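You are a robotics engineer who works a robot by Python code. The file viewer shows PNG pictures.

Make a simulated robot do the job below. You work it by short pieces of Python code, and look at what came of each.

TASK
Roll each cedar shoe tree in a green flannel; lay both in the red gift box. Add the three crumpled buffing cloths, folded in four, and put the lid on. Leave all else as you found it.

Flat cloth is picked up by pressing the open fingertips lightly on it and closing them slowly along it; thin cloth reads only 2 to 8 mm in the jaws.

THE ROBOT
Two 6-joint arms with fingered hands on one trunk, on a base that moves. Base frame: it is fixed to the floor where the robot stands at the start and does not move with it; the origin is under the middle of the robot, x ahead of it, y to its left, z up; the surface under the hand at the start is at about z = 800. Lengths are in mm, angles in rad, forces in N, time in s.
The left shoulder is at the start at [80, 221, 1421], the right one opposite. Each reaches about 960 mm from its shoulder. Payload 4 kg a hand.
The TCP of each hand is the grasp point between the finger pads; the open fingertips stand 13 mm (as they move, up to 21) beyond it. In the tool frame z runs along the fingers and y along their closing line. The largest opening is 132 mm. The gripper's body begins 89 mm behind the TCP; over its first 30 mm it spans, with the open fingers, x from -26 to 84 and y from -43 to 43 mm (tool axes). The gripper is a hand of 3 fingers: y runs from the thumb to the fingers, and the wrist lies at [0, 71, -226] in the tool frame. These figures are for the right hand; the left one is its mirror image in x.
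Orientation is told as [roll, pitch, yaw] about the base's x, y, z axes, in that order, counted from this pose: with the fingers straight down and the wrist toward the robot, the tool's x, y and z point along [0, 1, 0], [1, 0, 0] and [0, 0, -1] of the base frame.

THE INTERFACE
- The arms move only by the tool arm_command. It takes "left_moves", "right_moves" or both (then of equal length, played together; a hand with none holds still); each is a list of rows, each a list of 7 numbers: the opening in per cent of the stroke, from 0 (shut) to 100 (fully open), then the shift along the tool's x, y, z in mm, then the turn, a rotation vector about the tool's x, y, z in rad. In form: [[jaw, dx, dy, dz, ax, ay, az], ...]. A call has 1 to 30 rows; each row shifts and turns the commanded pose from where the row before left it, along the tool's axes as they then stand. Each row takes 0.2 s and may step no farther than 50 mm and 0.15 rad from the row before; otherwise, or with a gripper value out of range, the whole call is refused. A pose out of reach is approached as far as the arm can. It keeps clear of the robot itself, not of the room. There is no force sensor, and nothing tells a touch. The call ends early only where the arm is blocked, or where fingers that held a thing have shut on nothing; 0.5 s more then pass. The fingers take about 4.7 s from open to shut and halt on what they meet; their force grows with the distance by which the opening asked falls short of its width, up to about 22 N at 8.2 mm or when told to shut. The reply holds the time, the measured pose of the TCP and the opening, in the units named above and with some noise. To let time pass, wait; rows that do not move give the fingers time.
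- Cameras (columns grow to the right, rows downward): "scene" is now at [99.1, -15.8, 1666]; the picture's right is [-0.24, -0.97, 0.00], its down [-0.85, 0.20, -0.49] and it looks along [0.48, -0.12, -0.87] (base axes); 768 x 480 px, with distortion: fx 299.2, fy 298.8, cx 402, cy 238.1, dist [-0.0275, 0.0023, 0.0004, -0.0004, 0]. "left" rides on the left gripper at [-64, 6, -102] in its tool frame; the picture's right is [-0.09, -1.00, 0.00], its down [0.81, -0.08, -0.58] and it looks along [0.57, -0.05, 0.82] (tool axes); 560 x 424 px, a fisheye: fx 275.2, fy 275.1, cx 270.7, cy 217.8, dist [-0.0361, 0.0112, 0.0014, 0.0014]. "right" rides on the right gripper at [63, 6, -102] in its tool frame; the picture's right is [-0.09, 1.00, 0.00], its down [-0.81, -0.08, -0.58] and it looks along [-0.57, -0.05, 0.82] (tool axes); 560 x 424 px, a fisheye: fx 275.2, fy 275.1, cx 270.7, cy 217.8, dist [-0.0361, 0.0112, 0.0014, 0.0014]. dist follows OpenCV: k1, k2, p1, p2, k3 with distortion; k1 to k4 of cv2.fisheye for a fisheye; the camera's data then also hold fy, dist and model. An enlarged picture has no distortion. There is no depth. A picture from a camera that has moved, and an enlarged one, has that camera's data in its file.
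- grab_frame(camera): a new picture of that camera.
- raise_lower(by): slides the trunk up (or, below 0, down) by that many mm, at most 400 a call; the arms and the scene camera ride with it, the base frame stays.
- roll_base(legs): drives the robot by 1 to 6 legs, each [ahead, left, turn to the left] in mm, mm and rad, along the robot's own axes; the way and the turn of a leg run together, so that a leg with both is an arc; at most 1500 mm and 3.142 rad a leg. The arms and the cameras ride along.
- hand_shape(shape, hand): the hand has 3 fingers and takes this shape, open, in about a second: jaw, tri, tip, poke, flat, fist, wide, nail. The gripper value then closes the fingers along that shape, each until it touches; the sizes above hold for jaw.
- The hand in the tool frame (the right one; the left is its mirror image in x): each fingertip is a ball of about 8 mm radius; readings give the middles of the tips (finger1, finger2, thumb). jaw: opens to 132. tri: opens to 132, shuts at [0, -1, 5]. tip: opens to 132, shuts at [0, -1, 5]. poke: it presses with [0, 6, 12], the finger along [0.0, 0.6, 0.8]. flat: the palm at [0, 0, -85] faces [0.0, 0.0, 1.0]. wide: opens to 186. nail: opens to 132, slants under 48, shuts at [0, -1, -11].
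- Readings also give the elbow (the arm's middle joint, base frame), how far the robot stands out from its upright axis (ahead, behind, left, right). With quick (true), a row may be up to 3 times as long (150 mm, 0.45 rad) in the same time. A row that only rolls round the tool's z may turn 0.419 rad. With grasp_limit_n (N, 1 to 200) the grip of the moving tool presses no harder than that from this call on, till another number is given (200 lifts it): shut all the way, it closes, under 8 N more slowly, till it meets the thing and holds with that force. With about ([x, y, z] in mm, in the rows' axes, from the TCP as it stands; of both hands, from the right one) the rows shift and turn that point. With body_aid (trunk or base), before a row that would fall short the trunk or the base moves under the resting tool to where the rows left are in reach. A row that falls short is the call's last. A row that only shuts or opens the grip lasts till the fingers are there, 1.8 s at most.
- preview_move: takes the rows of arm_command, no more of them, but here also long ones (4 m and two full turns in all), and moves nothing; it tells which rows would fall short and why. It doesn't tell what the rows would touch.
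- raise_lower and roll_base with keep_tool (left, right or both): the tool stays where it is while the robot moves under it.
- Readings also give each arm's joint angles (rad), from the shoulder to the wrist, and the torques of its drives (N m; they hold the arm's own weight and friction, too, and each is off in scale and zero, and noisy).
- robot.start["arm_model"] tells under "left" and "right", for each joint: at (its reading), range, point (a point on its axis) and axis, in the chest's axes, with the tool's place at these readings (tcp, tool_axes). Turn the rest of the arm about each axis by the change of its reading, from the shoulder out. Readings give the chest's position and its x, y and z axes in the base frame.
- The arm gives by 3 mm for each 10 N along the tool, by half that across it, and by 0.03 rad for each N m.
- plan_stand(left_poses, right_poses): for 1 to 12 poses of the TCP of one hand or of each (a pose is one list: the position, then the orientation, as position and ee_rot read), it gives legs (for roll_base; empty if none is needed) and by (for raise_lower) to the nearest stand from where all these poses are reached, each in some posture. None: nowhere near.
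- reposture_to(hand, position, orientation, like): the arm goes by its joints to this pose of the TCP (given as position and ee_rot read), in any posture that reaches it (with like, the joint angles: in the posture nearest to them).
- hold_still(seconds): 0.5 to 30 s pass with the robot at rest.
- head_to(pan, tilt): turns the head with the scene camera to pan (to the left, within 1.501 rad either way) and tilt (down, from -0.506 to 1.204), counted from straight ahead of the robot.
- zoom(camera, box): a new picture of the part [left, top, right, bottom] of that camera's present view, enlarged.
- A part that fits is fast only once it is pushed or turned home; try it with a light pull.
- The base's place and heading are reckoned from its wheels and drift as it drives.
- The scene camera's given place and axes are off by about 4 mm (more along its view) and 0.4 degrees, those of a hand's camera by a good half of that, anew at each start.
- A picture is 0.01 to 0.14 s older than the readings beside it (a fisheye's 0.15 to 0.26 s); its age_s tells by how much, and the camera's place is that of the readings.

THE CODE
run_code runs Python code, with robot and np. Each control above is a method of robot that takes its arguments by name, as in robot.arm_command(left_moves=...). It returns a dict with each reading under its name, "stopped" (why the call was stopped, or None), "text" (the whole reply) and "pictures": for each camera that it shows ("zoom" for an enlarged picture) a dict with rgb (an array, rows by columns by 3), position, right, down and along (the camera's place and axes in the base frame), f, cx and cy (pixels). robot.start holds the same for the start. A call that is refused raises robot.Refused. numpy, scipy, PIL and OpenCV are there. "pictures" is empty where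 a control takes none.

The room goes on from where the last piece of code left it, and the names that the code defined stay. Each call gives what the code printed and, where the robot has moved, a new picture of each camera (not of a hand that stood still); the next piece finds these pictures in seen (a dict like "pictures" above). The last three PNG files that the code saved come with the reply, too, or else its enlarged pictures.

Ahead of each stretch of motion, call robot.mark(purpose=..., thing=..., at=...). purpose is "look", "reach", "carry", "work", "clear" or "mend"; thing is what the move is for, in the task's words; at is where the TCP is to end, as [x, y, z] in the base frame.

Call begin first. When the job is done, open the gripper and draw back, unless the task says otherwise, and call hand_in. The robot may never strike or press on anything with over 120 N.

Request:
begin()

```text
The code runs in /workdir/runs/start0.
time_s: 0.0
left_position: [231.2, 746.3, 888.1]
left_ee_rot: [0.0, 0.0, 0.0]
left_width: 131.8
left_shape: jaw
left_fingertips: [[-11.9, 74.3, 5.0], [12.4, 74.2, 4.7], [-0.6, -76.4, 3.8]]
left_joint angles: [1.175, 0.539, 0.0, 1.129, -0.675, -1.897, -1.323]
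left_joint torques: [0.23, 15.23, 0.89, 8.39, -0.62, 0.29, 0.02]
left_elbow: [167.0, 429.0, 1119.0]
right_position: [537.2, -698.1, 1061.6]
right_ee_rot: [-0.002, -0.002, 0.0]
right_width: 131.8
right_shape: jaw
right_fingertips: [[12.1, 73.7, 4.3], [-12.5, 74.3, 6.0], [0.0, -74.9, 4.0]]
right_joint angles: [0.738, 1.272, 0.0, 0.237, -0.497, -2.011, -0.836]
right_joint torques: [0.17, 28.49, -1.95, 6.01, -0.35, -0.35, -0.18]
right_elbow: [353.0, -469.0, 1347.0]
trunk travel left (down, up): [-674.0, 166.0]
robot x, y, heading: [0.2, 2.0, 0.002]
stands out: [680.0, 290.0, 790.0, 750.0]
chest position: [3.5, -0.0, 1420.9]
chest axes: [[1.0, 0.0, -0.0025], [0.0, 1.0, 0.0], [0.0025, 0.0, 1.0]]
head pan, tilt: [-0.237, 1.052]
at 0 s; pictures: scene, right, left
```

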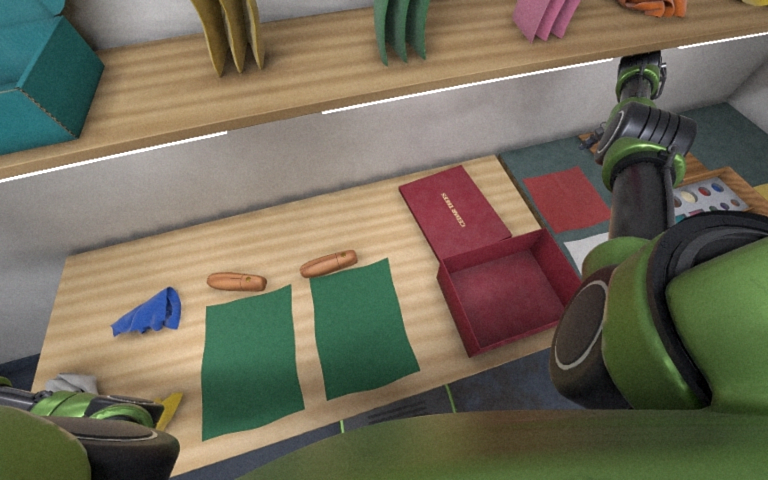

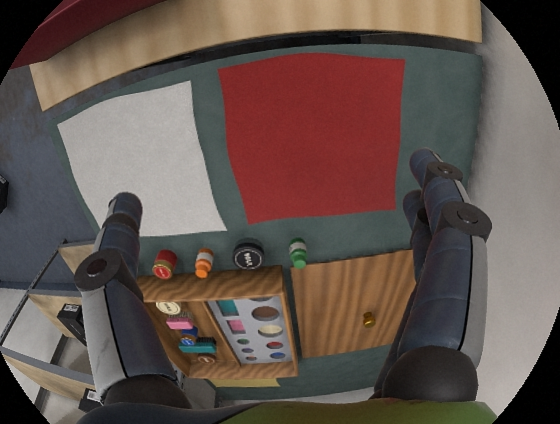

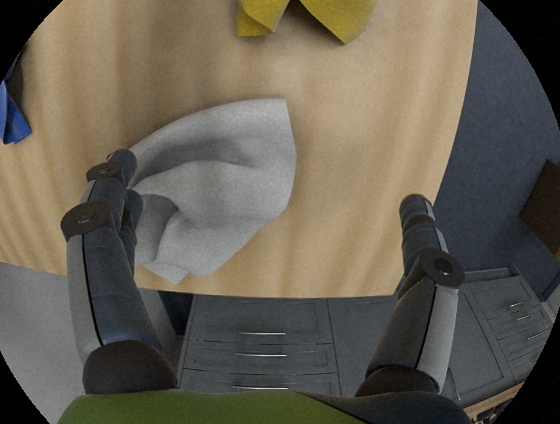

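```python
import json
from PIL import Image
S=robot.start
print(S.keys())
print({k:v for k,v in S['pictures']['scene'].items() if k!='rgb'})
print({k:v for k,v in S['pictures']['left'].items() if k!='rgb'})
print(S['arm_model'])
z1=robot.zoom(camera='scene',box=[20,230,280,470])
z2=robot.zoom(camera='scene',box=[180,220,440,460])
z3=robot.zoom(camera='scene',box=[380,140,620,380])
print({k:v for k,v in z1['pictures']['zoom'].items() if k!='rgb'}, z1['pictures']['zoom']['rgb'].shape)
print(z1['text'])
```

```text
dict_keys(['stopped', 'text', 'time_s', 'left_position', 'left_ee_rot', 'left_width', 'left_shape', 'left_fingertips', 'left_joint angles', 'left_joint torques', 'left_elbow', 'right_position', 'right_ee_rot', 'right_width', 'right_shape', 'right_fingertips', 'right_joint angles', 'right_joint torques', 'right_elbow', 'trunk travel left (down, up)', 'robot x, y, heading', 'stands out', 'chest position', 'chest axes', 'head pan, tilt', 'pictures', 'arm_model'])
{'position': array([  99.1,  -15.8, 1666. ]), 'right': array([-2.356e-01, -9.718e-01,  6.000e-04]), 'down': array([-0.8455,  0.2047, -0.4932]), 'along': array([ 0.4792, -0.1167, -0.8699]), 'f': 299.2, 'cx': 402.0, 'cy': 238.1, 'fy': 298.8, 'dist': array([-0.0275,  0.0023,  0.0004, -0.0004,  0.    ]), 'model': 'radial', 'age_s': 0.039}
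{'position': array([236.5, 682.4, 990.2]), 'right': array([-0.9957, -0.0933,  0.0025]), 'down': array([-0.0749,  0.8145,  0.5753]), 'along': array([-0.0558,  0.5725, -0.818 ]), 'f': 275.2, 'cx': 270.7, 'cy': 217.8, 'fy': 275.1, 'dist': array([-0.0361,  0.0112,  0.0014,  0.0014]), 'model': 'fisheye', 'age_s': 0.208}
{'left': {'at': [1.1753, 0.54, 0.0, 1.12836, -0.67509, -1.89752, -1.32383], 'range': [[-1.8675, 1.8675], [-1.15192, 2.16421], [0.0, 0.0], [0.03491, 2.56563], [-2.86234, 2.86234], [-2.00713, 2.00713], [-3.00197, 3.00197]], 'point': [[76.3, 220.9, 103.9], [76.5, 220.9, 0.3], [99.0, 274.3, -96.1], [164.1, 428.8, -301.6], [207.5, 532.8, -328.6], [296.6, 746.4, -305.7], [251.9, 746.3, -359.5]], 'axis': [[-0.0025, 0.0, 1.0], [0.9228, -0.3853, 0.0023], [0.0, 0.0, 0.0], [0.9228, -0.3853, 0.0023], [-0.3832, -0.9184, -0.0984], [0.7454, -0.2445, -0.6202], [0.6397, 0.0003, 0.7687]], 'slides': [False, False, False, False, False, False, False], 'tcp': [226.9, 746.3, -531.6], 'tool_axes': [[-0.0002, 1.0, -0.0002], [1.0, 0.0002, 0.0041], [0.0041, -0.0002, -1.0]]}, 'right': {'at': [0.73793, 1.27304, 0.0, 0.23789, -0.49724, -2.0101, -0.83636], 'range': [[-1.8675, 1.8675], [-1.15192, 2.16421], [0.0, 0.0], [0.03491, 2.56563], [-2.86234, 2.86234], [-2.00713, 2.00713], [-3.00197, 3.00197]], 'point': [[76.3, -220.8, 103.9], [76.5, -220.8, 0.3], [156.2, -293.1, -32.5], [350.2, -469.4, -72.7], [429.4, -541.4, -116.9], [601.2, -697.6, -130.4], [556.6, -697.7, -184.3]], 'axis': [[0.0025, 0.0, -1.0], [-0.6727, -0.7399, -0.0016], [0.0, 0.0, 0.0], [-0.6727, -0.7399, -0.0016], [0.7387, -0.6715, -0.058], [-0.5713, -0.6695, 0.4748], [-0.6379, -0.0019, -0.7701]], 'slides': [False, False, False, False, False, False, False], 'tcp': [532.0, -698.1, -356.5], 'tool_axes': [[-0.0005, 1.0, -0.002], [1.0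, 0.0005, 0.0064], [0.0064, -0.002, -1.0]]}}
{'position': array([  99.1,  -15.8, 1666. ]), 'right': array([-2.356e-01, -9.718e-01,  6.000e-04]), 'down': array([-0.8455,  0.2047, -0.4932]), 'along': array([ 0.4792, -0.1167, -0.8699]), 'f': 566.6, 'cx': 812.6, 'cy': 16.3, 'age_s': 0.039} (480, 768, 3)
1.89 times; it has an f, cx and cy of its own
at 0 s; pictures: 002_zoom.png, 003_zoom.png, 004_zoom.png
```

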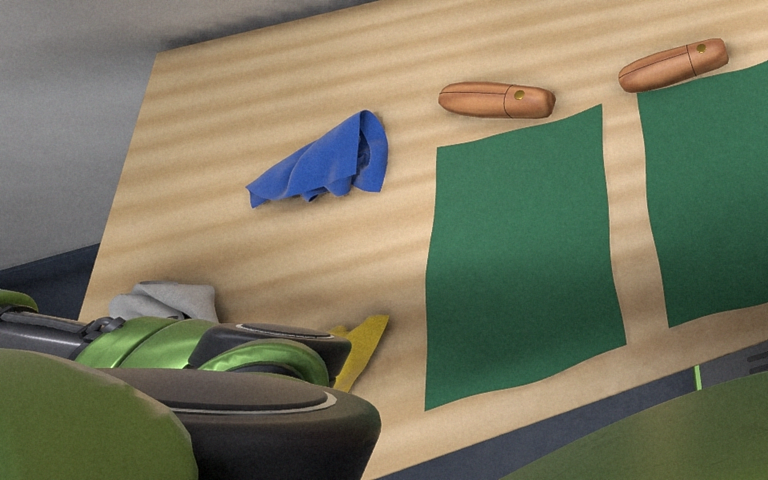

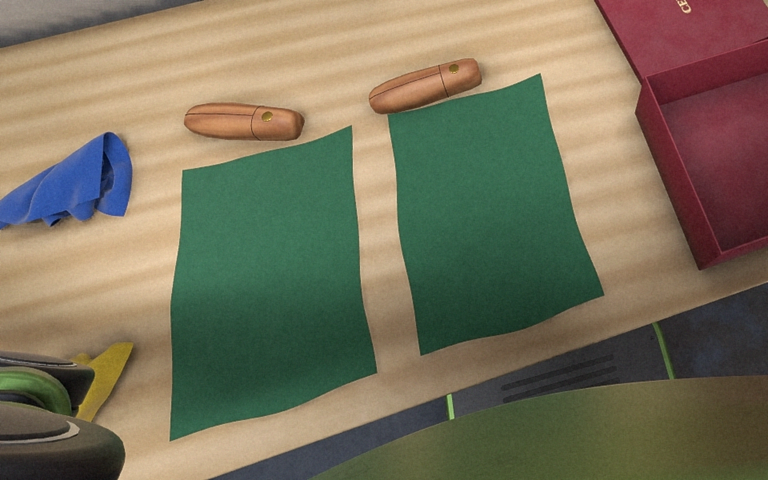

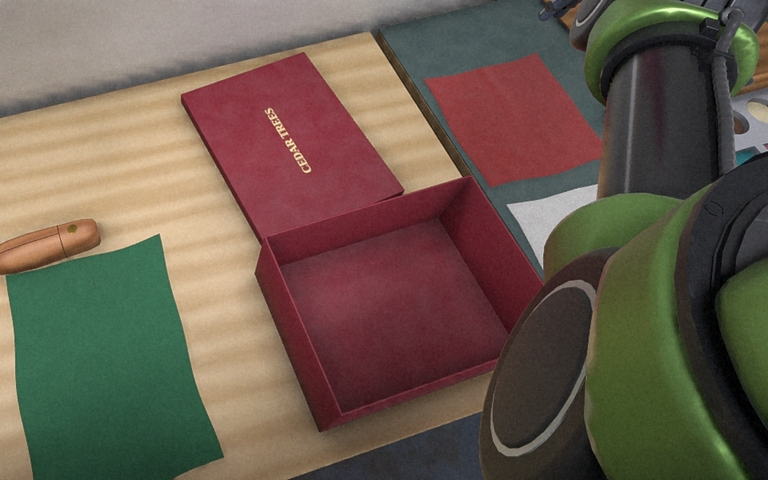

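```python
import cv2
from scipy.spatial.transform import Rotation as Rot
np.set_printoptions(precision=1,suppress=True,linewidth=160)
def ray(p,uv):
    uv=np.array(uv,float).reshape(-1,1,2)
    K=np.array([[p['f'],0,p['cx']],[0,p.get('fy',p['f']),p['cy']],[0,0,1]])
    m=p.get('model')
    if m=='fisheye': n=cv2.fisheye.undistortPoints(uv,K,np.array(p['dist'],float))
    elif m: n=cv2.undistortPoints(uv,K,np.array(p['dist'],float))
    else: n=cv2.undistortPoints(uv,K,None)
    n=n.reshape(-1,2)
    d=n[:,:1]*p['right']+n[:,1:]*p['down']+p['along']
    return d/np.linalg.norm(d,axis=1,keepdims=True)
def onz(p,uv,z=800):
    d=ray(p,uv); t=(z-p['position'][2])/d[:,2]
    r=p['position']+d*t[:,None]
    return r if len(r)>1 else r[0]
def proj(p,P):
    P=np.array(P,float).reshape(-1,3)-p['position']
    c=np.stack([P@p['right'],P@p['down'],P@p['along']],1)
    m=p.get('model'); fy=p.get('fy',p['f'])
    if m=='fisheye':
        r=np.hypot(c[:,0],c[:,1])+1e-9; th=np.arctan2(r,c[:,2]); k=p['dist']
        td=th*(1+k[0]*th**2+k[1]*th**4+k[2]*th**6+k[3]*th**8)
        x=c[:,0]/r*td; y=c[:,1]/r*td; bad=th>1.35
    else:
        x=c[:,0]/c[:,2]; y=c[:,1]/c[:,2]; bad=c[:,2]<=1
        if m:
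            k=p['dist']; r2=x*x+y*y; bad|=r2>4; g=1+k[0]*r2+k[1]*r2**2+k[4]*r2**3
            x,y=x*g+2*k[2]*x*y+k[3]*(r2+2*x*x), y*g+k[2]*(r2+2*y*y)+2*k[3]*x*y
    u=np.stack([x*p['f']+p['cx'],y*fy+p['cy']],1); u[bad]=-1000
    return u
def tri(obs):
    A=np.zeros((3,3));b=np.zeros(3);L=[]
    for p,uv in obs:
        d=ray(p,uv)[0];M=np.eye(3)-np.outer(d,d);A+=M;b+=M@p['position'];L.append((M,p['position']))
    X=np.linalg.solve(A,b)
    return X,[round(float(np.linalg.norm(M@(X-o))),1) for M,o in L]
def ortho(ps,x0,x1,y0,y1,z=800,s=1.0,name=None,grid=50):
    # picture: up = +x, left = +y ; s px per mm
    if isinstance(ps,dict): ps=[ps]
    H=int((x1-x0)*s);W=int((y1-y0)*s)
    yy,xx=np.meshgrid(y1-np.arange(W)/s,x1-np.arange(H)/s)
    P=np.stack([xx.ravel(),yy.ravel(),np.full(xx.size,z)],1)
    out=np.zeros((H,W,3),np.uint8)
    for p in ps:
        u=proj(p,P).reshape(H,W,2).astype(np.float32)
        im=cv2.remap(np.ascontiguousarray(p['rgb']),u[...,0],u[...,1],cv2.INTER_CUBIC)
        h,w=p['rgb'].shape[:2]
        ok=(u[...,0]>=0)&(u[...,0]<w-1)&(u[...,1]>=0)&(u[...,1]<h-1)
        out[ok]=im[ok]
    raw=out.copy()
    if grid:
        ov=out.copy()
        for x in range(int(np.ceil(x0/grid))*grid,int(x1),grid):
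            r=int((x1-x)*s);cv2.line(ov,(0,r),(W,r),(255,255,255),1)
        for y in range(int(np.ceil(y0/grid))*grid,int(y1),grid):
            c=int((y1-y)*s);cv2.line(ov,(c,0),(c,H),(255,255,255),1)
        out=cv2.addWeighted(ov,0.3,out,0.7,0)
        for x in range(int(np.ceil(x0/grid))*grid,int(x1),grid):
            cv2.putText(out,str(x),(2,int((x1-x)*s)-2),0,0.4,(255,255,0),1)
        for y in range(int(np.ceil(y0/grid))*grid,int(y1),grid):
            cv2.putText(out,str(y),(int((y1-y)*s)+2,11),0,0.4,(255,255,0),1)
    if name: Image.fromarray(out).save(name)
    return raw
sc0=S['pictures']['scene']; L0=S['pictures']['left']; R0=S['pictures']['right']
Z1,Z2,Z3=[z['pictures']['zoom'] for z in (z1,z2,z3)]
ortho([sc0,Z1,Z3,Z2],50,800,-650,950,s=0.95,name='o1.png')
print('flannel L',onz(Z2,[(183,170),(352,125),(377,373),(170,441)]))
print('flannel R',onz(Z2,[(388,114),(541,73),(604,295),(421,355)]))
print('tree L',onz(Z2,[(184,120),(304,125)],820))
print('tree R',onz(Z2,[(370,103),(482,68)],820))
print('yellow corner')
for u in [(237,37),(345,44)]: print(onz(L0,u))
print(onz(Z1,[(389,315),(330,330)]))
print('table corners',onz(Z1,(157,53)),onz(Z3,(371,32)), onz(R0,[(44,111),(480,43)]))
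print(tri([(Z3,(371,32)),(R0,(480,43))]))
```

```text
flannel L [[486.3 489.3 800. ]
 [499.2 236.8 800. ]
 [148.9 224.9 800. ]
 [135.8 477.2 800. ]]
flannel R [[504.5 180.1 800. ]
 [517.9 -71.7 800. ]
 [168.9 -83.6 800. ]
 [155.9 167.5 800. ]]
tree L [[559.3 482.5 820. ]
 [507.3 302.6 820. ]]
tree R [[520.3 201.4 820. ]
 [539.5  20.6 820. ]]
yellow corner
[259.  673.6 800. ]
[187.3 669.5 800. ]
[[259.7 534.1 800. ]
 [259.5 608.5 800. ]]
table corners [767.9 963.9 800. ] [ 859.1 -582.1  800. ] [[ 156.4 -633.8  800. ]
 [ 864.3 -596.   800. ]]
(array([ 877. , -594.3,  782.7]), [2.0, 2.0])
at 0 s; pictures: o1.png
```

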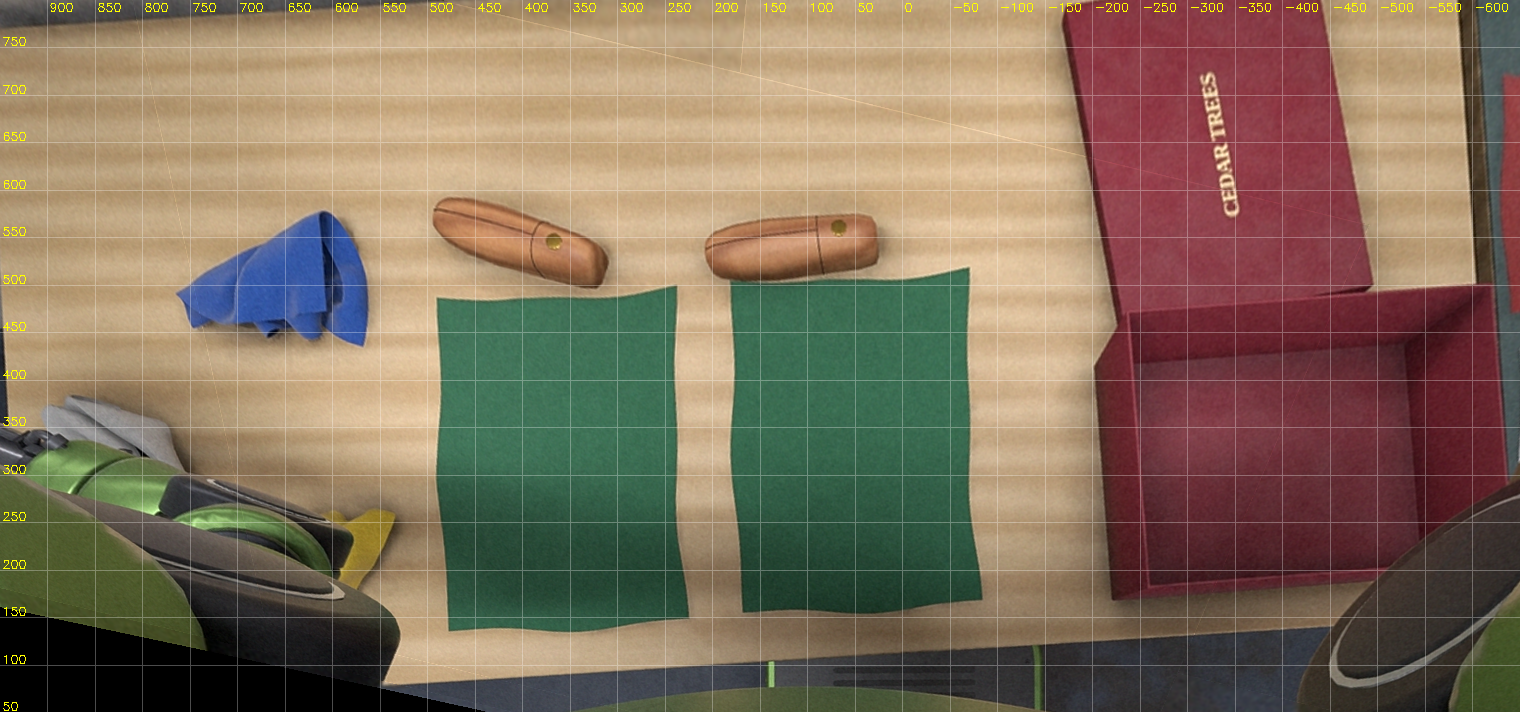

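```python
def Z(cam,box): return robot.zoom(camera=cam,box=box)['pictures']['zoom']
Z4=Z('scene',[390,160,530,270])
Z5=Z('scene',[430,220,590,365])
Z6=Z('scene',[200,230,370,310])
```

```text
at 0 s; pictures: 005_zoom.png, 006_zoom.png, 007_zoom.png
```

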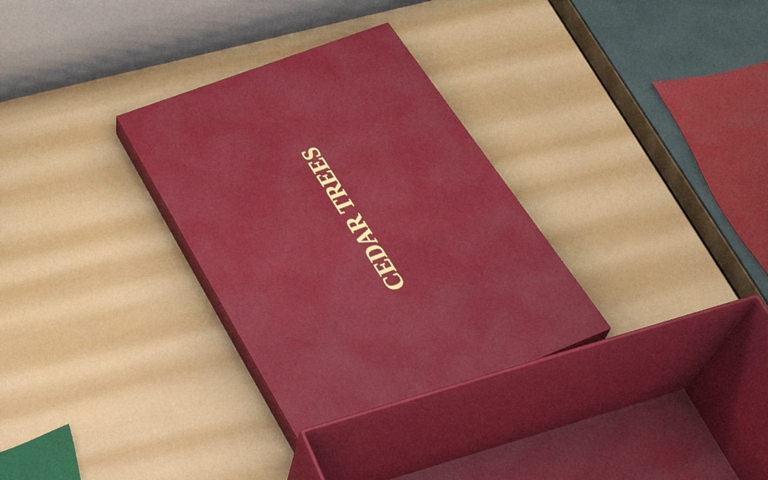

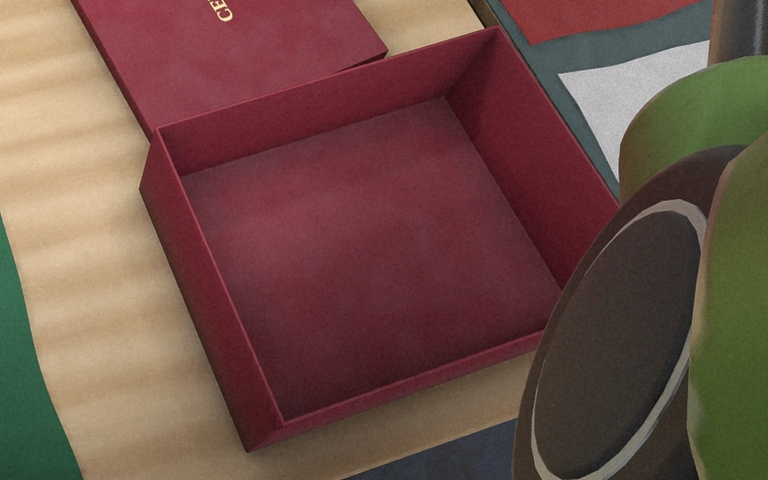

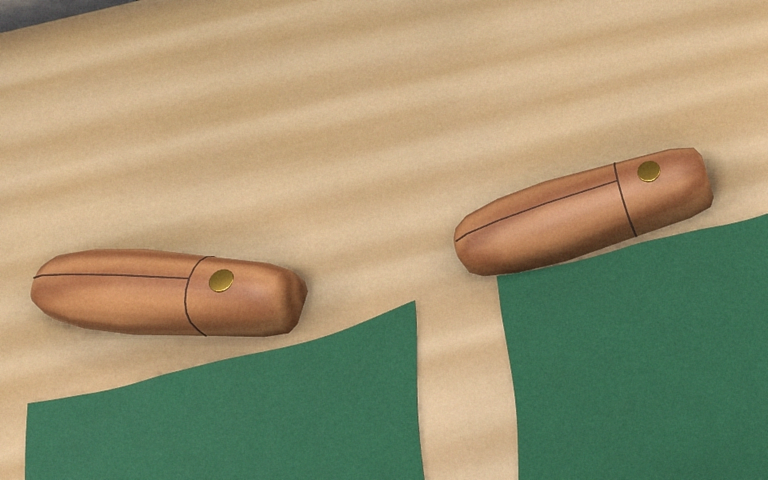

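```python
robot.mark(purpose='look',thing='flannels and buffing cloths',at=[231,746,888])
r=robot.head_to(pan=0.35,tilt=1.0)
print(r['text'])
sc1=robot.grab_frame(camera='scene')['pictures']['scene']
print({k:v for k,v in sc1.items() if k!='rgb'})
Image.fromarray(cv2.resize(sc1['rgb'],None,fx=2,fy=2,interpolation=cv2.INTER_CUBIC)).save('a.png')
Image.fromarray(cv2.resize(sc0['rgb'],None,fx=2,fy=2,interpolation=cv2.INTER_CUBIC)).save('b.png')
```

```text
time_s: 1.4
left_position: [231.2, 746.4, 888.4]
left_ee_rot: [0.0, 0.002, 0.0]
left_width: 131.8
left_shape: jaw
left_fingertips: [[-11.9, 74.3, 5.0], [12.4, 74.2, 4.7], [-0.6, -76.4, 3.8]]
left_joint angles: [1.175, 0.541, 0.0, 1.127, -0.675, -1.897, -1.325]
left_joint torques: [0.11, 15.01, 1.07, 8.67, -0.61, 0.28, -0.01]
left_elbow: [167.0, 429.0, 1119.0]
right_position: [537.4, -698.2, 1061.7]
right_ee_rot: [-0.003, -0.002, 0.0]
right_width: 131.8
right_shape: jaw
right_fingertips: [[12.1, 73.7, 4.3], [-12.5, 74.3, 6.0], [0.0, -74.9, 4.0]]
right_joint angles: [0.738, 1.281, 0.0, 0.222, -0.496, -2.002, -0.833]
right_joint torques: [0.1, 28.34, -2.45, 5.88, -0.41, -0.28, -0.25]
right_elbow: [354.0, -470.0, 1350.0]
trunk travel left (down, up): [-674.0, 166.0]
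robot x, y, heading: [0.2, 2.0, 0.002]
stands out: [680.0, 290.0, 790.0, 750.0]
chest position: [3.5, -0.1, 1420.9]
chest axes: [[1.0, 0.0, -0.0025], [0.0, 1.0, 0.0001], [0.0025, -0.0001, 1.0]]
head pan, tilt: [0.349, 0.998]
{'position': array([ 100.3,   24. , 1669.7]), 'right': array([ 0.3, -0.9, -0. ]), 'down': array([-0.8, -0.3, -0.5]), 'along': array([ 0.5,  0.2, -0.8]), 'f': 299.2, 'cx': 402.0, 'cy': 238.1, 'fy': 298.8, 'dist': array([-0.,  0.,  0., -0.,  0.]), 'model': 'radial', 'age_s': 0.026}
at 1 s; pictures: scene, a.png, b.png
```

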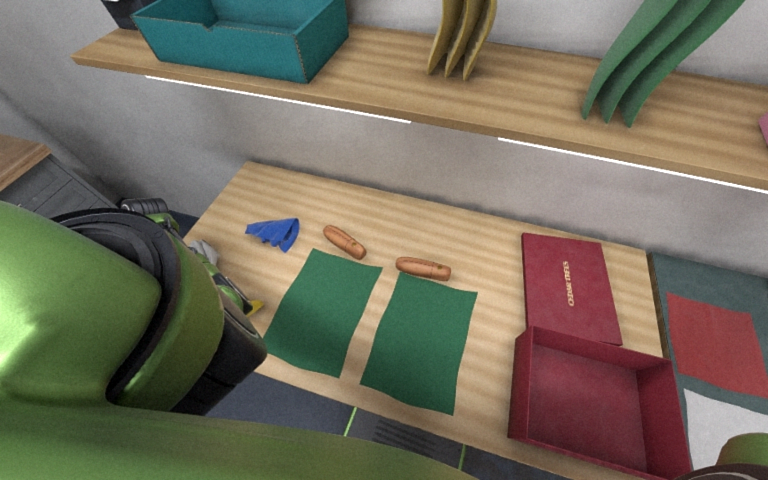

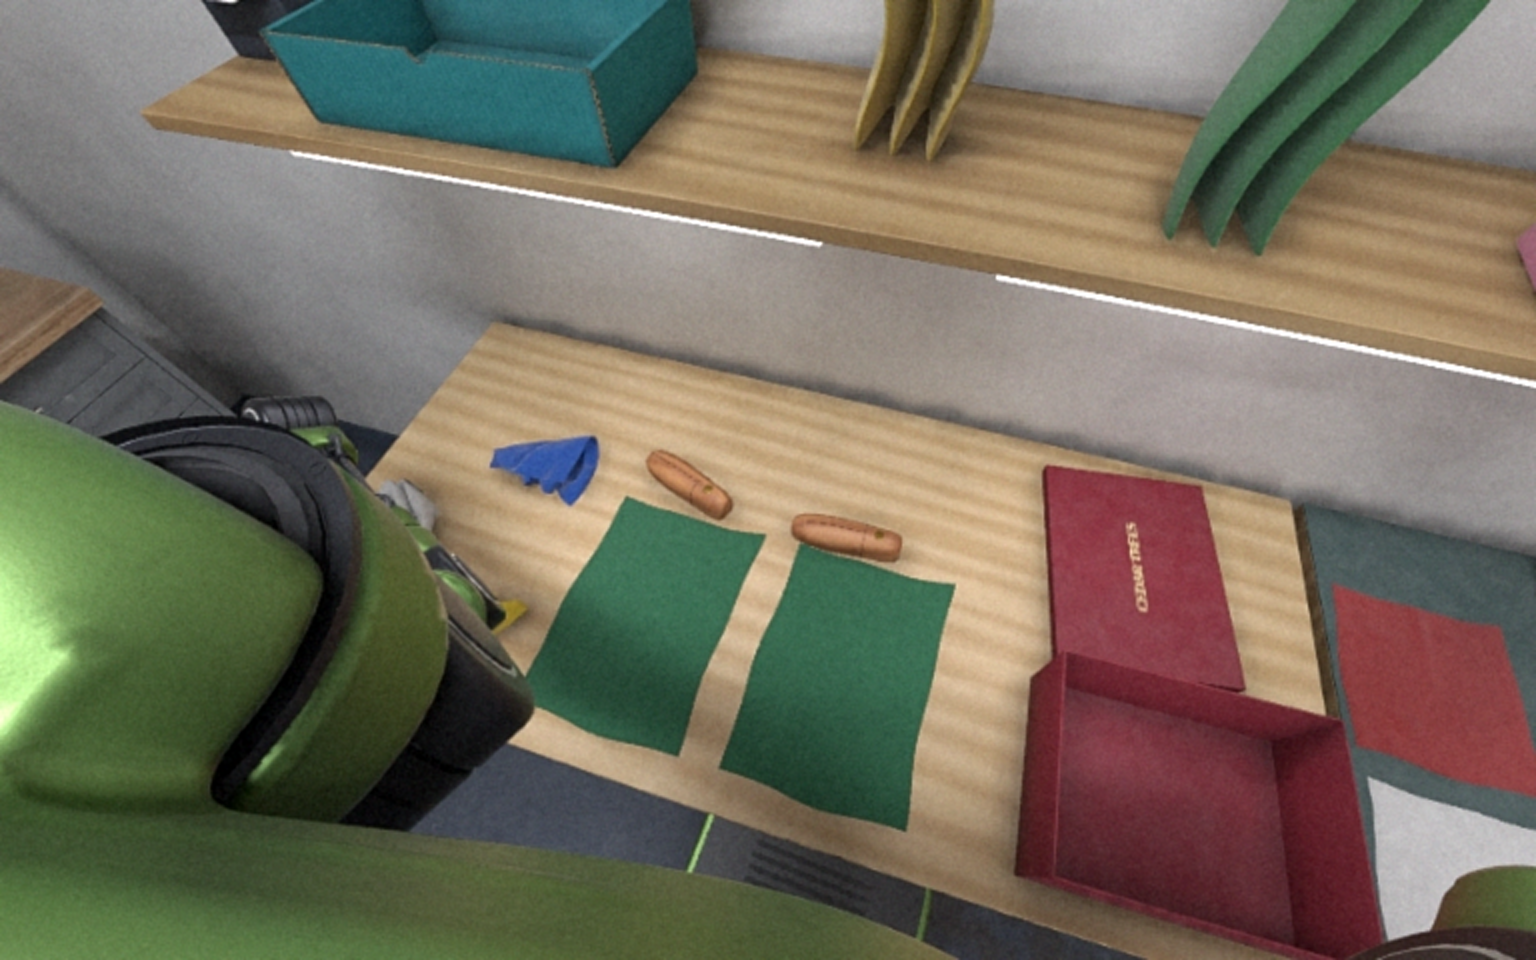

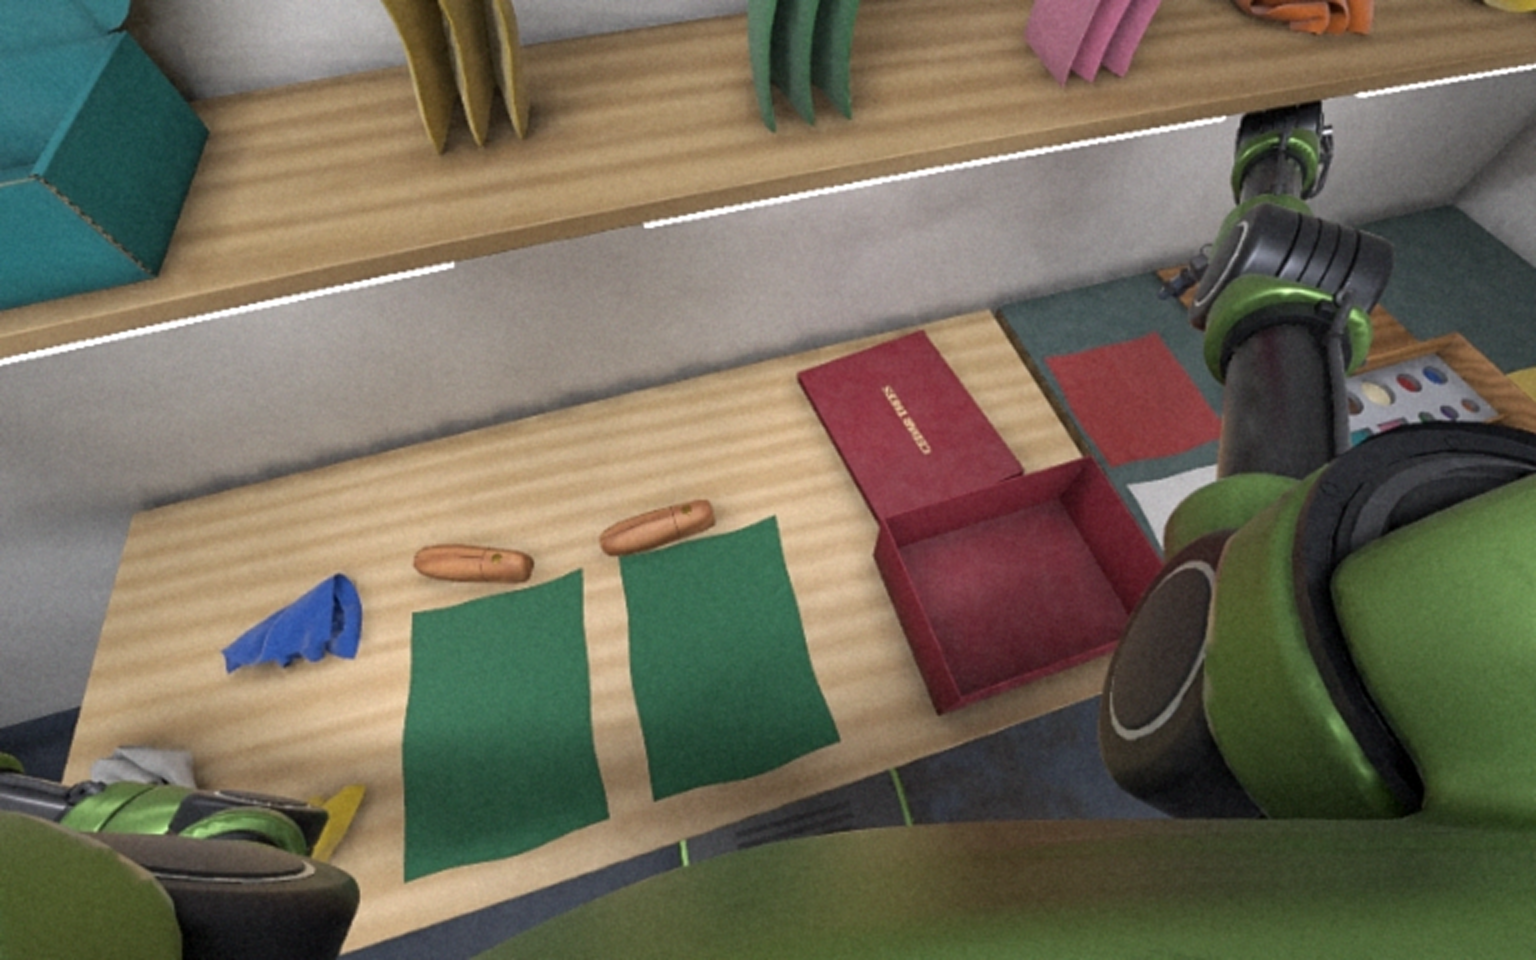

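```python
np.set_printoptions(precision=2,suppress=True,linewidth=160)
h=lambda u:( (u[0]-0.5)/2,(u[1]-0.5)/2)
for a,b in [((821,244),(454,264)),((997,277),(645,226)),((613,167),(158,278)),((697,72),(209,131)),((1170,240),(774,132)),((765,534),(583,569)),((955,584),(776,516)),((1290,499),(990,310))]:
    print(tri([(sc1,h(a)),(sc0,h(b))]))
# shelf back edge at wall
for z in (1300,1350,1400): print(z,onz(sc0,[h((192,103)),h((700,20)),h((454,250)),h((454,264))],z))
# box
print('bottom outer',onz(Z5,[(139,189),(248,452)]))
for H in (890,900,910,920): print(H,onz(Z5,[(156,127),(281,426),(499,26)],H))
print('inner floor',onz(Z5,[(180,177),(445,97)],803))
print('lid bottom',onz(Z4,[(117,132)],800))
for H in (820,825,830,835): print(H,onz(Z4,[(116,116),(388,22),(610,329)],H))
```

```text
(array([ 536.93,  167.3 , 1336.91]), [0.8, 0.8])
(array([ 543.43,   12.67, 1338.71]), [0.4, 0.4])
(array([ 577.54,  400.13, 1340.96]), [0.5, 0.5])
(array([ 747.01,  385.98, 1361.95]), [0.8, 0.8])
(array([ 582.75, -107.26, 1379.13]), [0.4, 0.4])
(array([506.06, 242.21, 781.48]), [0.2, 0.2])
(array([502.18, -68.57, 830.46]), [0.4, 0.4])
(array([ 844.23, -567.57,  821.23]), [1.9, 1.9])
1300 [[ 950.07  504.77 1300.  ]
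 [ 985.89  -93.68 1300.  ]
 [ 606.81  189.14 1300.  ]
 [ 587.43  188.09 1300.  ]]
1350 [[ 833.82  433.65 1350.  ]
 [ 864.74  -83.04 1350.  ]
 [ 537.45  161.14 1350.  ]
 [ 520.72  160.24 1350.  ]]
1400 [[ 717.57  362.54 1400.  ]
 [ 743.6   -72.4  1400.  ]
 [ 468.09  133.15 1400.  ]
 [ 454.01  132.38 1400.  ]]
bottom outer [[ 414.08 -201.93  800.  ]
 [ 168.43 -222.09  800.  ]]
890 [[ 433.82 -214.12  890.  ]
 [ 172.73 -231.19  890.  ]
 [ 458.26 -556.86  890.  ]]
900 [[ 429.51 -211.57  900.  ]
 [ 171.78 -228.41  900.  ]
 [ 453.63 -549.89  900.  ]]
910 [[ 425.19 -209.01  910.  ]
 [ 170.83 -225.64  910.  ]
 [ 449.01 -542.91  910.  ]]
920 [[ 420.88 -206.46  920.  ]
 [ 169.88 -222.86  920.  ]
 [ 444.38 -535.94  920.  ]]
inner floor [[ 415.51 -242.83  803.  ]
 [ 435.18 -526.33  803.  ]]
lid bottom [ 776.57 -168.55  800.  ]
820 [[ 777.54 -168.1   820.  ]
 [ 823.58 -423.12  820.  ]
 [ 490.09 -483.6   820.  ]]
825 [[ 773.53 -167.2   825.  ]
 [ 819.3  -420.71  825.  ]
 [ 487.78 -480.84  825.  ]]
830 [[ 769.52 -166.3   830.  ]
 [ 815.02 -418.3   830.  ]
 [ 485.47 -478.07  830.  ]]
835 [[ 765.51 -165.4   835.  ]
 [ 810.73 -415.9   835.  ]
 [ 483.15 -475.31  835.  ]]
at 1 s; pictures: none, as the robot has not moved
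```

```python
from scipy.optimize import least_squares
AM=S['arm_model']
R0T=np.array([[0,1,0],[1,0,0],[0,0,-1]],float).T
def Rof(rpy): return Rot.from_euler('xyz',rpy).as_matrix()@R0T
def rpyof(R): return Rot.from_matrix(R@R0T.T).as_euler('xyz')
def rodr(a,t):
    K=np.array([[0,-a[2],a[1]],[a[2],0,-a[0]],[-a[1],a[0],0]]); return np.eye(3)+np.sin(t)*K+(1-np.cos(t))*K@K
MM={}
for hd in AM:
    m=AM[hd]; ax=np.array(m['axis'],float); n=np.linalg.norm(ax,axis=1); n[n==0]=1
    U,_,V=np.linalg.svd(np.array(m['tool_axes']).T)
    MM[hd]=dict(at=np.array(m['at']),rng=np.array(m['range']),pt=np.array(m['point']),ax=ax/n[:,None],tcp=np.array(m['tcp']),R=U@V)
JI=[0,1,3,4,5,6]
def fk(hd,q):
    m=MM[hd];R=np.eye(3);t=np.zeros(3);pts=[];axs=[]
    for i in JI:
        pts.append(R@m['pt'][i]+t);axs.append(R@m['ax'][i])
        Ri=rodr(m['ax'][i],q[i]-m['at'][i]); t=t+R@(m['pt'][i]-Ri@m['pt'][i]); R=R@Ri
    return R@m['tcp']+t,R@m['R'],np.array(pts),np.array(axs)
def ik(hd,P,R,q0,it=60):
    m=MM[hd];q=np.array(q0,float)
    for k in range(it):
        p,Rr,pts,axs=fk(hd,q)
        e=np.r_[P-p,200*Rot.from_matrix(R@Rr.T).as_rotvec()]
        if np.linalg.norm(e)<0.3: break
        J=np.vstack([np.cross(axs,p-pts).T,200*axs.T])
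        dq=J.T@np.linalg.solve(J@J.T+25*np.eye(6),e)
        dq*=min(1,0.4/np.abs(dq).max())
        q[JI]+=dq; q=np.clip(q,m['rng'][:,0],m['rng'][:,1])
    return q,np.linalg.norm(e)
for hd in MM:
    for q in ([0,0,0,0,0,0,0],[0,0.5,0,1.1,0,-1.0,0]):
        p,R,pts,axs=fk(hd,q);print(hd,q,p,rpyof(R));print(pts);print(axs)
```

```text
left [0, 0, 0, 0, 0, 0, 0] [ 169.64  221.02 -934.73] [ 0.  -0.7 -0. ]
[[  76.3   220.9   103.9 ]
 [  76.54  220.95    0.3 ]
 [ 115.39  220.92 -374.57]
 [  77.71  221.   -484.16]
 [  78.3   221.03 -716.73]
 [  78.41  220.97 -786.67]]
[[-0.  0.  1.]
 [-0. -1. -0.]
 [-0. -1. -0.]
 [-0. -0.  1.]
 [-0. -1. -0.]
 [-0. -0.  1.]]
left [0, 0.5, 0, 1.1, 0, -1.0, 0] [ 831.93  221.01 -465.49] [ 0.  -1.3 -0. ]
[[  76.3   220.9   103.9 ]
 [  76.54  220.95    0.3 ]
 [ 290.36  220.91 -310.05]
 [ 401.    220.99 -344.52]
 [ 633.45  221.01 -337.14]
 [ 673.03  220.95 -394.81]]
[[-0.    0.    1.  ]
 [-0.   -1.   -0.  ]
 [-0.   -1.   -0.  ]
 [-1.    0.   -0.03]
 [ 0.   -1.   -0.  ]
 [-0.57 -0.    0.82]]
right [0, 0, 0, 0, 0, 0, 0] [ 169.81 -220.93 -934.7 ] [-0.  -0.7  0. ]
[[  76.3  -220.8   103.9 ]
 [  76.52 -220.84    0.3 ]
 [ 115.45 -220.81 -374.57]
 [  77.8  -220.88 -484.08]
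 [  78.36 -220.92 -716.67]
 [  78.53 -220.88 -786.63]]
[[ 0.  0. -1.]
 [ 0. -1.  0.]
 [ 0. -1.  0.]
 [ 0. -0. -1.]
 [ 0. -1.  0.]
 [ 0. -0. -1.]]
right [0, 0.5, 0, 1.1, 0, -1.0, 0] [ 832.03 -220.85 -465.41] [-0.  -1.3  0. ]
[[  76.3  -220.8   103.9 ]
 [  76.52 -220.84    0.3 ]
 [ 290.4  -220.79 -310.01]
 [ 400.97 -220.85 -344.45]
 [ 633.44 -220.85 -337.1 ]
 [ 673.08 -220.81 -394.74]]
[[ 0.    0.   -1.  ]
 [ 0.   -1.    0.  ]
 [ 0.   -1.    0.  ]
 [ 1.    0.    0.03]
 [ 0.   -1.    0.  ]
 [ 0.57 -0.   -0.82]]
at 1 s; pictures: none, as the robot has not moved
```

```python
seeds=[[0,0.5,0,1.1,0,-1.5,0],[0.5,0.3,0,1.1,-0.7,-1.2,-1.3],[0.5,0.3,0,1.1,0.7,-1.2,1.3],[0.3,0.3,0,1.1,0,-0.8,2.6],[0.3,0.3,0,1.1,0,-0.8,-2.6]]
def reach(hd,P,rpy,chest):
    best=None
    for s in seeds:
        q,e=ik(hd,np.array(P,float)-chest,Rof(rpy),s)
        if e<1:
            m=MM[hd];mg=np.min(np.minimum(q-m['rng'][:,0],m['rng'][:,1]-q)[JI])
            if best is None or mg>best[1]: best=(q,mg)
    return best
for cz in (1421,1500,1580):
  for cx in (0,-80,-150):
    ch=np.array([cx,200,cz]);out=[]
    for x in (170,300,420,500,550):
        ok=[p for p in range(-70,61,10) if reach('right',[x,50,830],[0,np.radians(p),0],ch)]
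        out.append((x,(min(ok),max(ok)) if ok else None))
    print(cz,cx,out)
ortho([R0,L0],-900,500,-1200,1500,z=0,s=0.45,name='floor.png',grid=200);
```

```text
1421 0 [(170, (-40, -20)), (300, (-70, -30)), (420, (-70, -30)), (500, (-70, -30)), (550, (-70, -30))]
1421 -80 [(170, (-70, -20)), (300, (-70, -30)), (420, (-70, -30)), (500, (-70, -20)), (550, (-70, -10))]
1421 -150 [(170, (-70, -30)), (300, (-70, -30)), (420, (-70, -20)), (500, (-70, -10)), (550, (-70, -20))]
1500 0 [(170, (-70, -10)), (300, (-70, -10)), (420, (-70, -20)), (500, (-70, -10)), (550, (-70, 0))]
1500 -80 [(170, (-70, -10)), (300, (-70, -20)), (420, (-70, -10)), (500, (-70, -10)), (550, (-70, -20))]
1500 -150 [(170, (-70, -10)), (300, (-70, -10)), (420, (-70, 0)), (500, (-70, -20)), (550, (-70, -40))]
1580 0 [(170, (-70, 10)), (300, (-70, 0)), (420, (-70, 10)), (500, (-70, -10)), (550, (-70, -20))]
1580 -80 [(170, (-70, 0)), (300, (-70, 20)), (420, (-70, -10)), (500, (-70, -20)), (550, (-70, -40))]
1580 -150 [(170, (-70, 0)), (300, (-70, 0)), (420, (-70, -20)), (500, (-60, -40)), (550, None)]
at 1 s; pictures: floor.png
```

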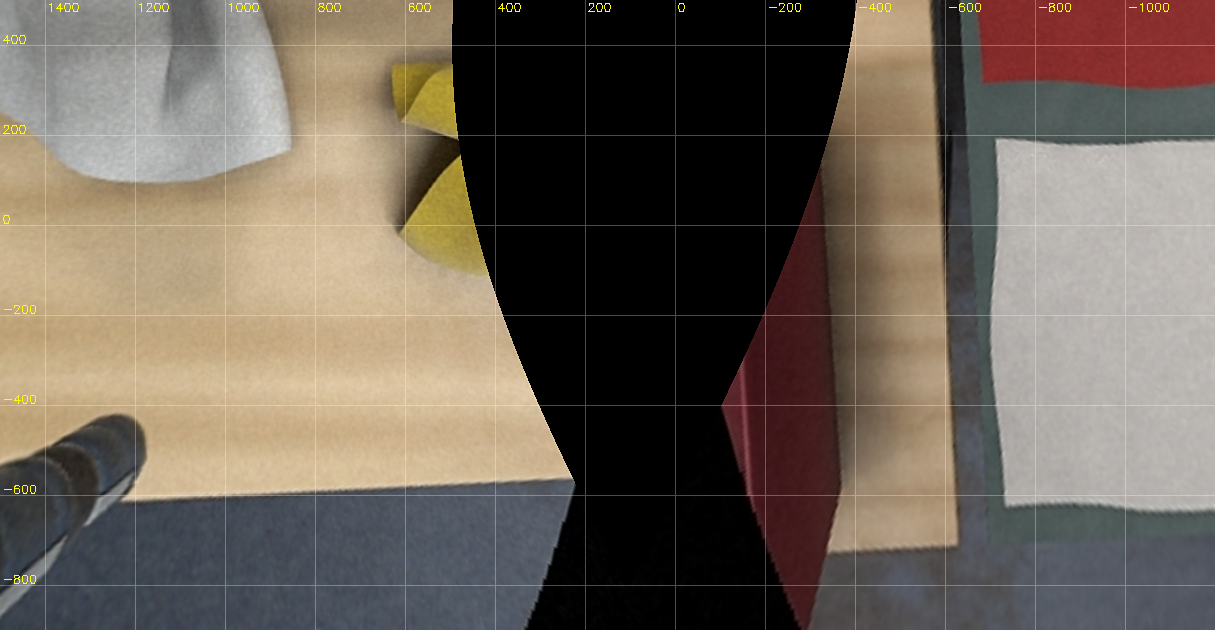

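```python
def Ry(a): return rodr([0,1,0],a)
def Rz(a): return rodr([0,0,1],a)
def Rx(a): return rodr([1,0,0],a)
D=np.radians
def reachR(hd,P,R,chest,sd=None):
    res=[]
    for s in (sd or seeds):
        q,e=ik(hd,np.array(P,float)-chest,R,s)
        if e<1:
            m=MM[hd];mg=np.min(np.minimum(q-m['rng'][:,0],m['rng'][:,1]-q)[JI])
            if not any(np.abs(q-r[0]).max()<0.1 for r in res): res.append((q,mg))
    return res
for cz,cx in ((1421,0),(1421,-120),(1350,-120)):
  for dy in (-200,-100,100,200,300):
    ch=np.array([cx,0,cz]);out=[]
    for x in (170,300,420,540):
        ok=[]
        for p in range(-60,61,15):
            rr=reachR('right',[x,-221+dy,830],Ry(D(p))@Rz(np.pi)@R0T,ch,seeds[3:])
            ok.append('.' if not rr else ('+' if rr[0][0][6]>0 else '-'))
        out.append((x,''.join(ok)))
    print(cz,cx,dy,out)
```

```text
1421 0 -200 [(170, '...++++++'), (300, '+++++++++'), (420, '+++++++++'), (540, '++++++++.')]
1421 0 -100 [(170, '....+++++'), (300, '+++++++++'), (420, '+++++++++'), (540, '++++++++.')]
1421 0 100 [(170, '....-----'), (300, '++-------'), (420, '+--------'), (540, '+-------.')]
1421 0 200 [(170, '...------'), (300, '---------'), (420, '---------'), (540, '--------.')]
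1421 0 300 [(170, '..-------'), (300, '---------'), (420, '---------'), (540, '-------..')]
1421 -120 -200 [(170, '+++++++++'), (300, '+++++++++'), (420, '++++++++.'), (540, '++++++...')]
1421 -120 -100 [(170, '+++++++++'), (300, '+++++++++'), (420, '++++++++.'), (540, '++++++...')]
1421 -120 100 [(170, '++-------'), (300, '+--------'), (420, '+-------.'), (540, '+-----...')]
1421 -120 200 [(170, '---------'), (300, '---------'), (420, '--------.'), (540, '------...')]
1421 -120 300 [(170, '---------'), (300, '---------'), (420, '-------..'), (540, '-----....')]
1350 -120 -200 [(170, '++++++++.'), (300, '+++++++++'), (420, '++++++++.'), (540, '++++++...')]
1350 -120 -100 [(170, '++++++++.'), (300, '+++++++++'), (420, '+++++++++'), (540, '+++++++..')]
1350 -120 100 [(170, '+-------.'), (300, '+--------'), (420, '+--------'), (540, '+------..')]
1350 -120 200 [(170, '--------.'), (300, '---------'), (420, '--------.'), (540, '------...')]
1350 -120 300 [(170, '---------'), (300, '---------'), (420, '--------.'), (540, '------...')]
at 1 s; pictures: none, as the robot has not moved
```

```python
ST={'r':r}
CMD={}
def sync(r,hands=('left','right')):
    ST['r']=r
    for hd in hands:
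        CMD[hd]=[np.array(r[hd+'_position'],float),Rof(r[hd+'_ee_rot']),CMD[hd][2] if hd in CMD else 100.0]
def brief(r):
    s=f"t={r['time_s']} stopped={r['stopped']} base={r['robot x, y, heading']} chest={r['chest position']}"
    for hd in ('left','right'):
        s+=f"\n {hd}: p={r[hd+'_position']} rot={r[hd+'_ee_rot']} w={r[hd+'_width']} q={r[hd+'_joint angles']}"
        s+=f"\n    err={np.array(r[hd+'_position'])-CMD[hd][0]} tips={r[hd+'_fingertips']} tq={r[hd+'_joint torques']}"
    print(s)
def grab(c): return robot.grab_frame(camera=c)['pictures'][c]
robot.mark(purpose='reach',thing='right cedar shoe tree',at=[530,110,900])
r=robot.roll_base(legs=[[-160,45,0]])
r=robot.head_to(pan=0.0,tilt=0.95)
sync(r);brief(r)
sc2=grab('scene')
```

```text
t=4.9 stopped=None base=[-158.5, 44.7, -0.002] chest=[-153.9, 45.5, 1420.9]
 left: p=[74.2, 791.8, 888.3] rot=[0.0, 0.002, 0.0] w=131.8 q=[1.175, 0.541, 0.0, 1.127, -0.675, -1.897, -1.325]
    err=[0. 0. 0.] tips=[[-11.9, 74.3, 5.0], [12.4, 74.2, 4.7], [-0.6, -76.4, 3.8]] tq=[0.09, 15.43, 0.98, 8.36, -0.62, 0.3, 0.01]
 right: p=[379.6, -652.9, 1061.7] rot=[-0.003, -0.002, 0.0] w=131.8 q=[0.738, 1.281, 0.0, 0.222, -0.496, -2.002, -0.833]
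    err=[0. 0. 0.] tips=[[12.1, 73.7, 4.3], [-12.5, 74.3, 6.0], [0.0, -74.9, 4.0]] tq=[0.18, 28.62, -2.75, 6.4, -0.36, -0.35, -0.11]
at 5 s; pictures: scene, right, left
```

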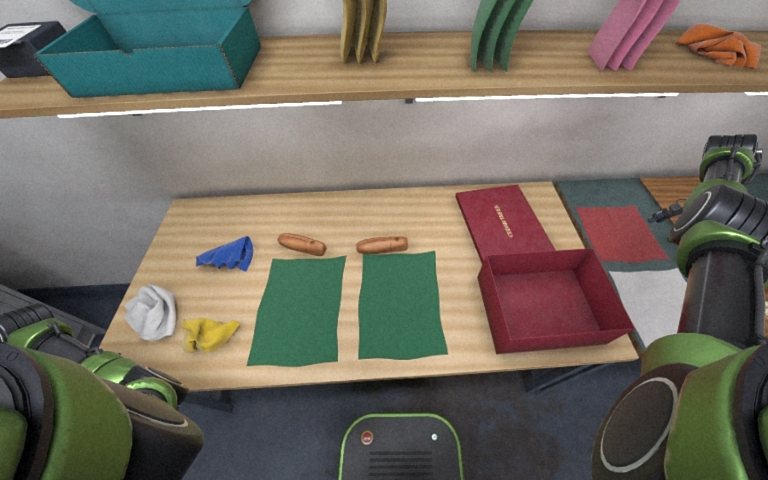

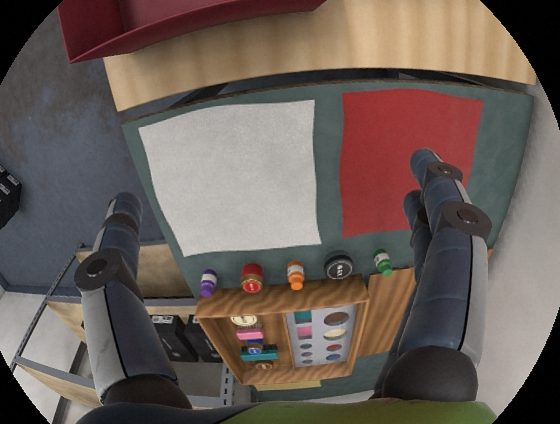

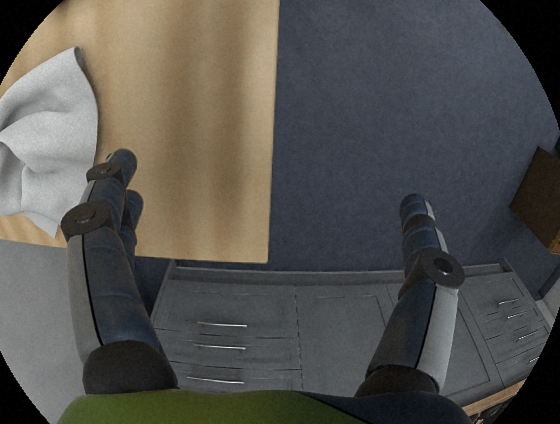

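```python
L1=seen['left'];R1=seen['right']
Zc=Z('scene',[100,225,280,365])
Zt=Z('scene',[265,205,445,285])
Zb=Z('scene',[440,170,660,370])
print(tri([(L0,(286,98)),(L1,(78,47))]))
print(tri([(L0,(177,283)),(L1,(56,237))]))
print(tri([(R0,(44,111)),(R1,(120,111))]))
```

```text
(array([223.18, 714.31, 806.96]), [0.8, 0.8])
(array([318.45, 913.99, 797.95]), [0.3, 0.3])
(array([ 161.93, -633.43,  805.04]), [0.4, 0.4])
at 5 s; pictures: 015_zoom.png, 016_zoom.png, 017_zoom.png
```

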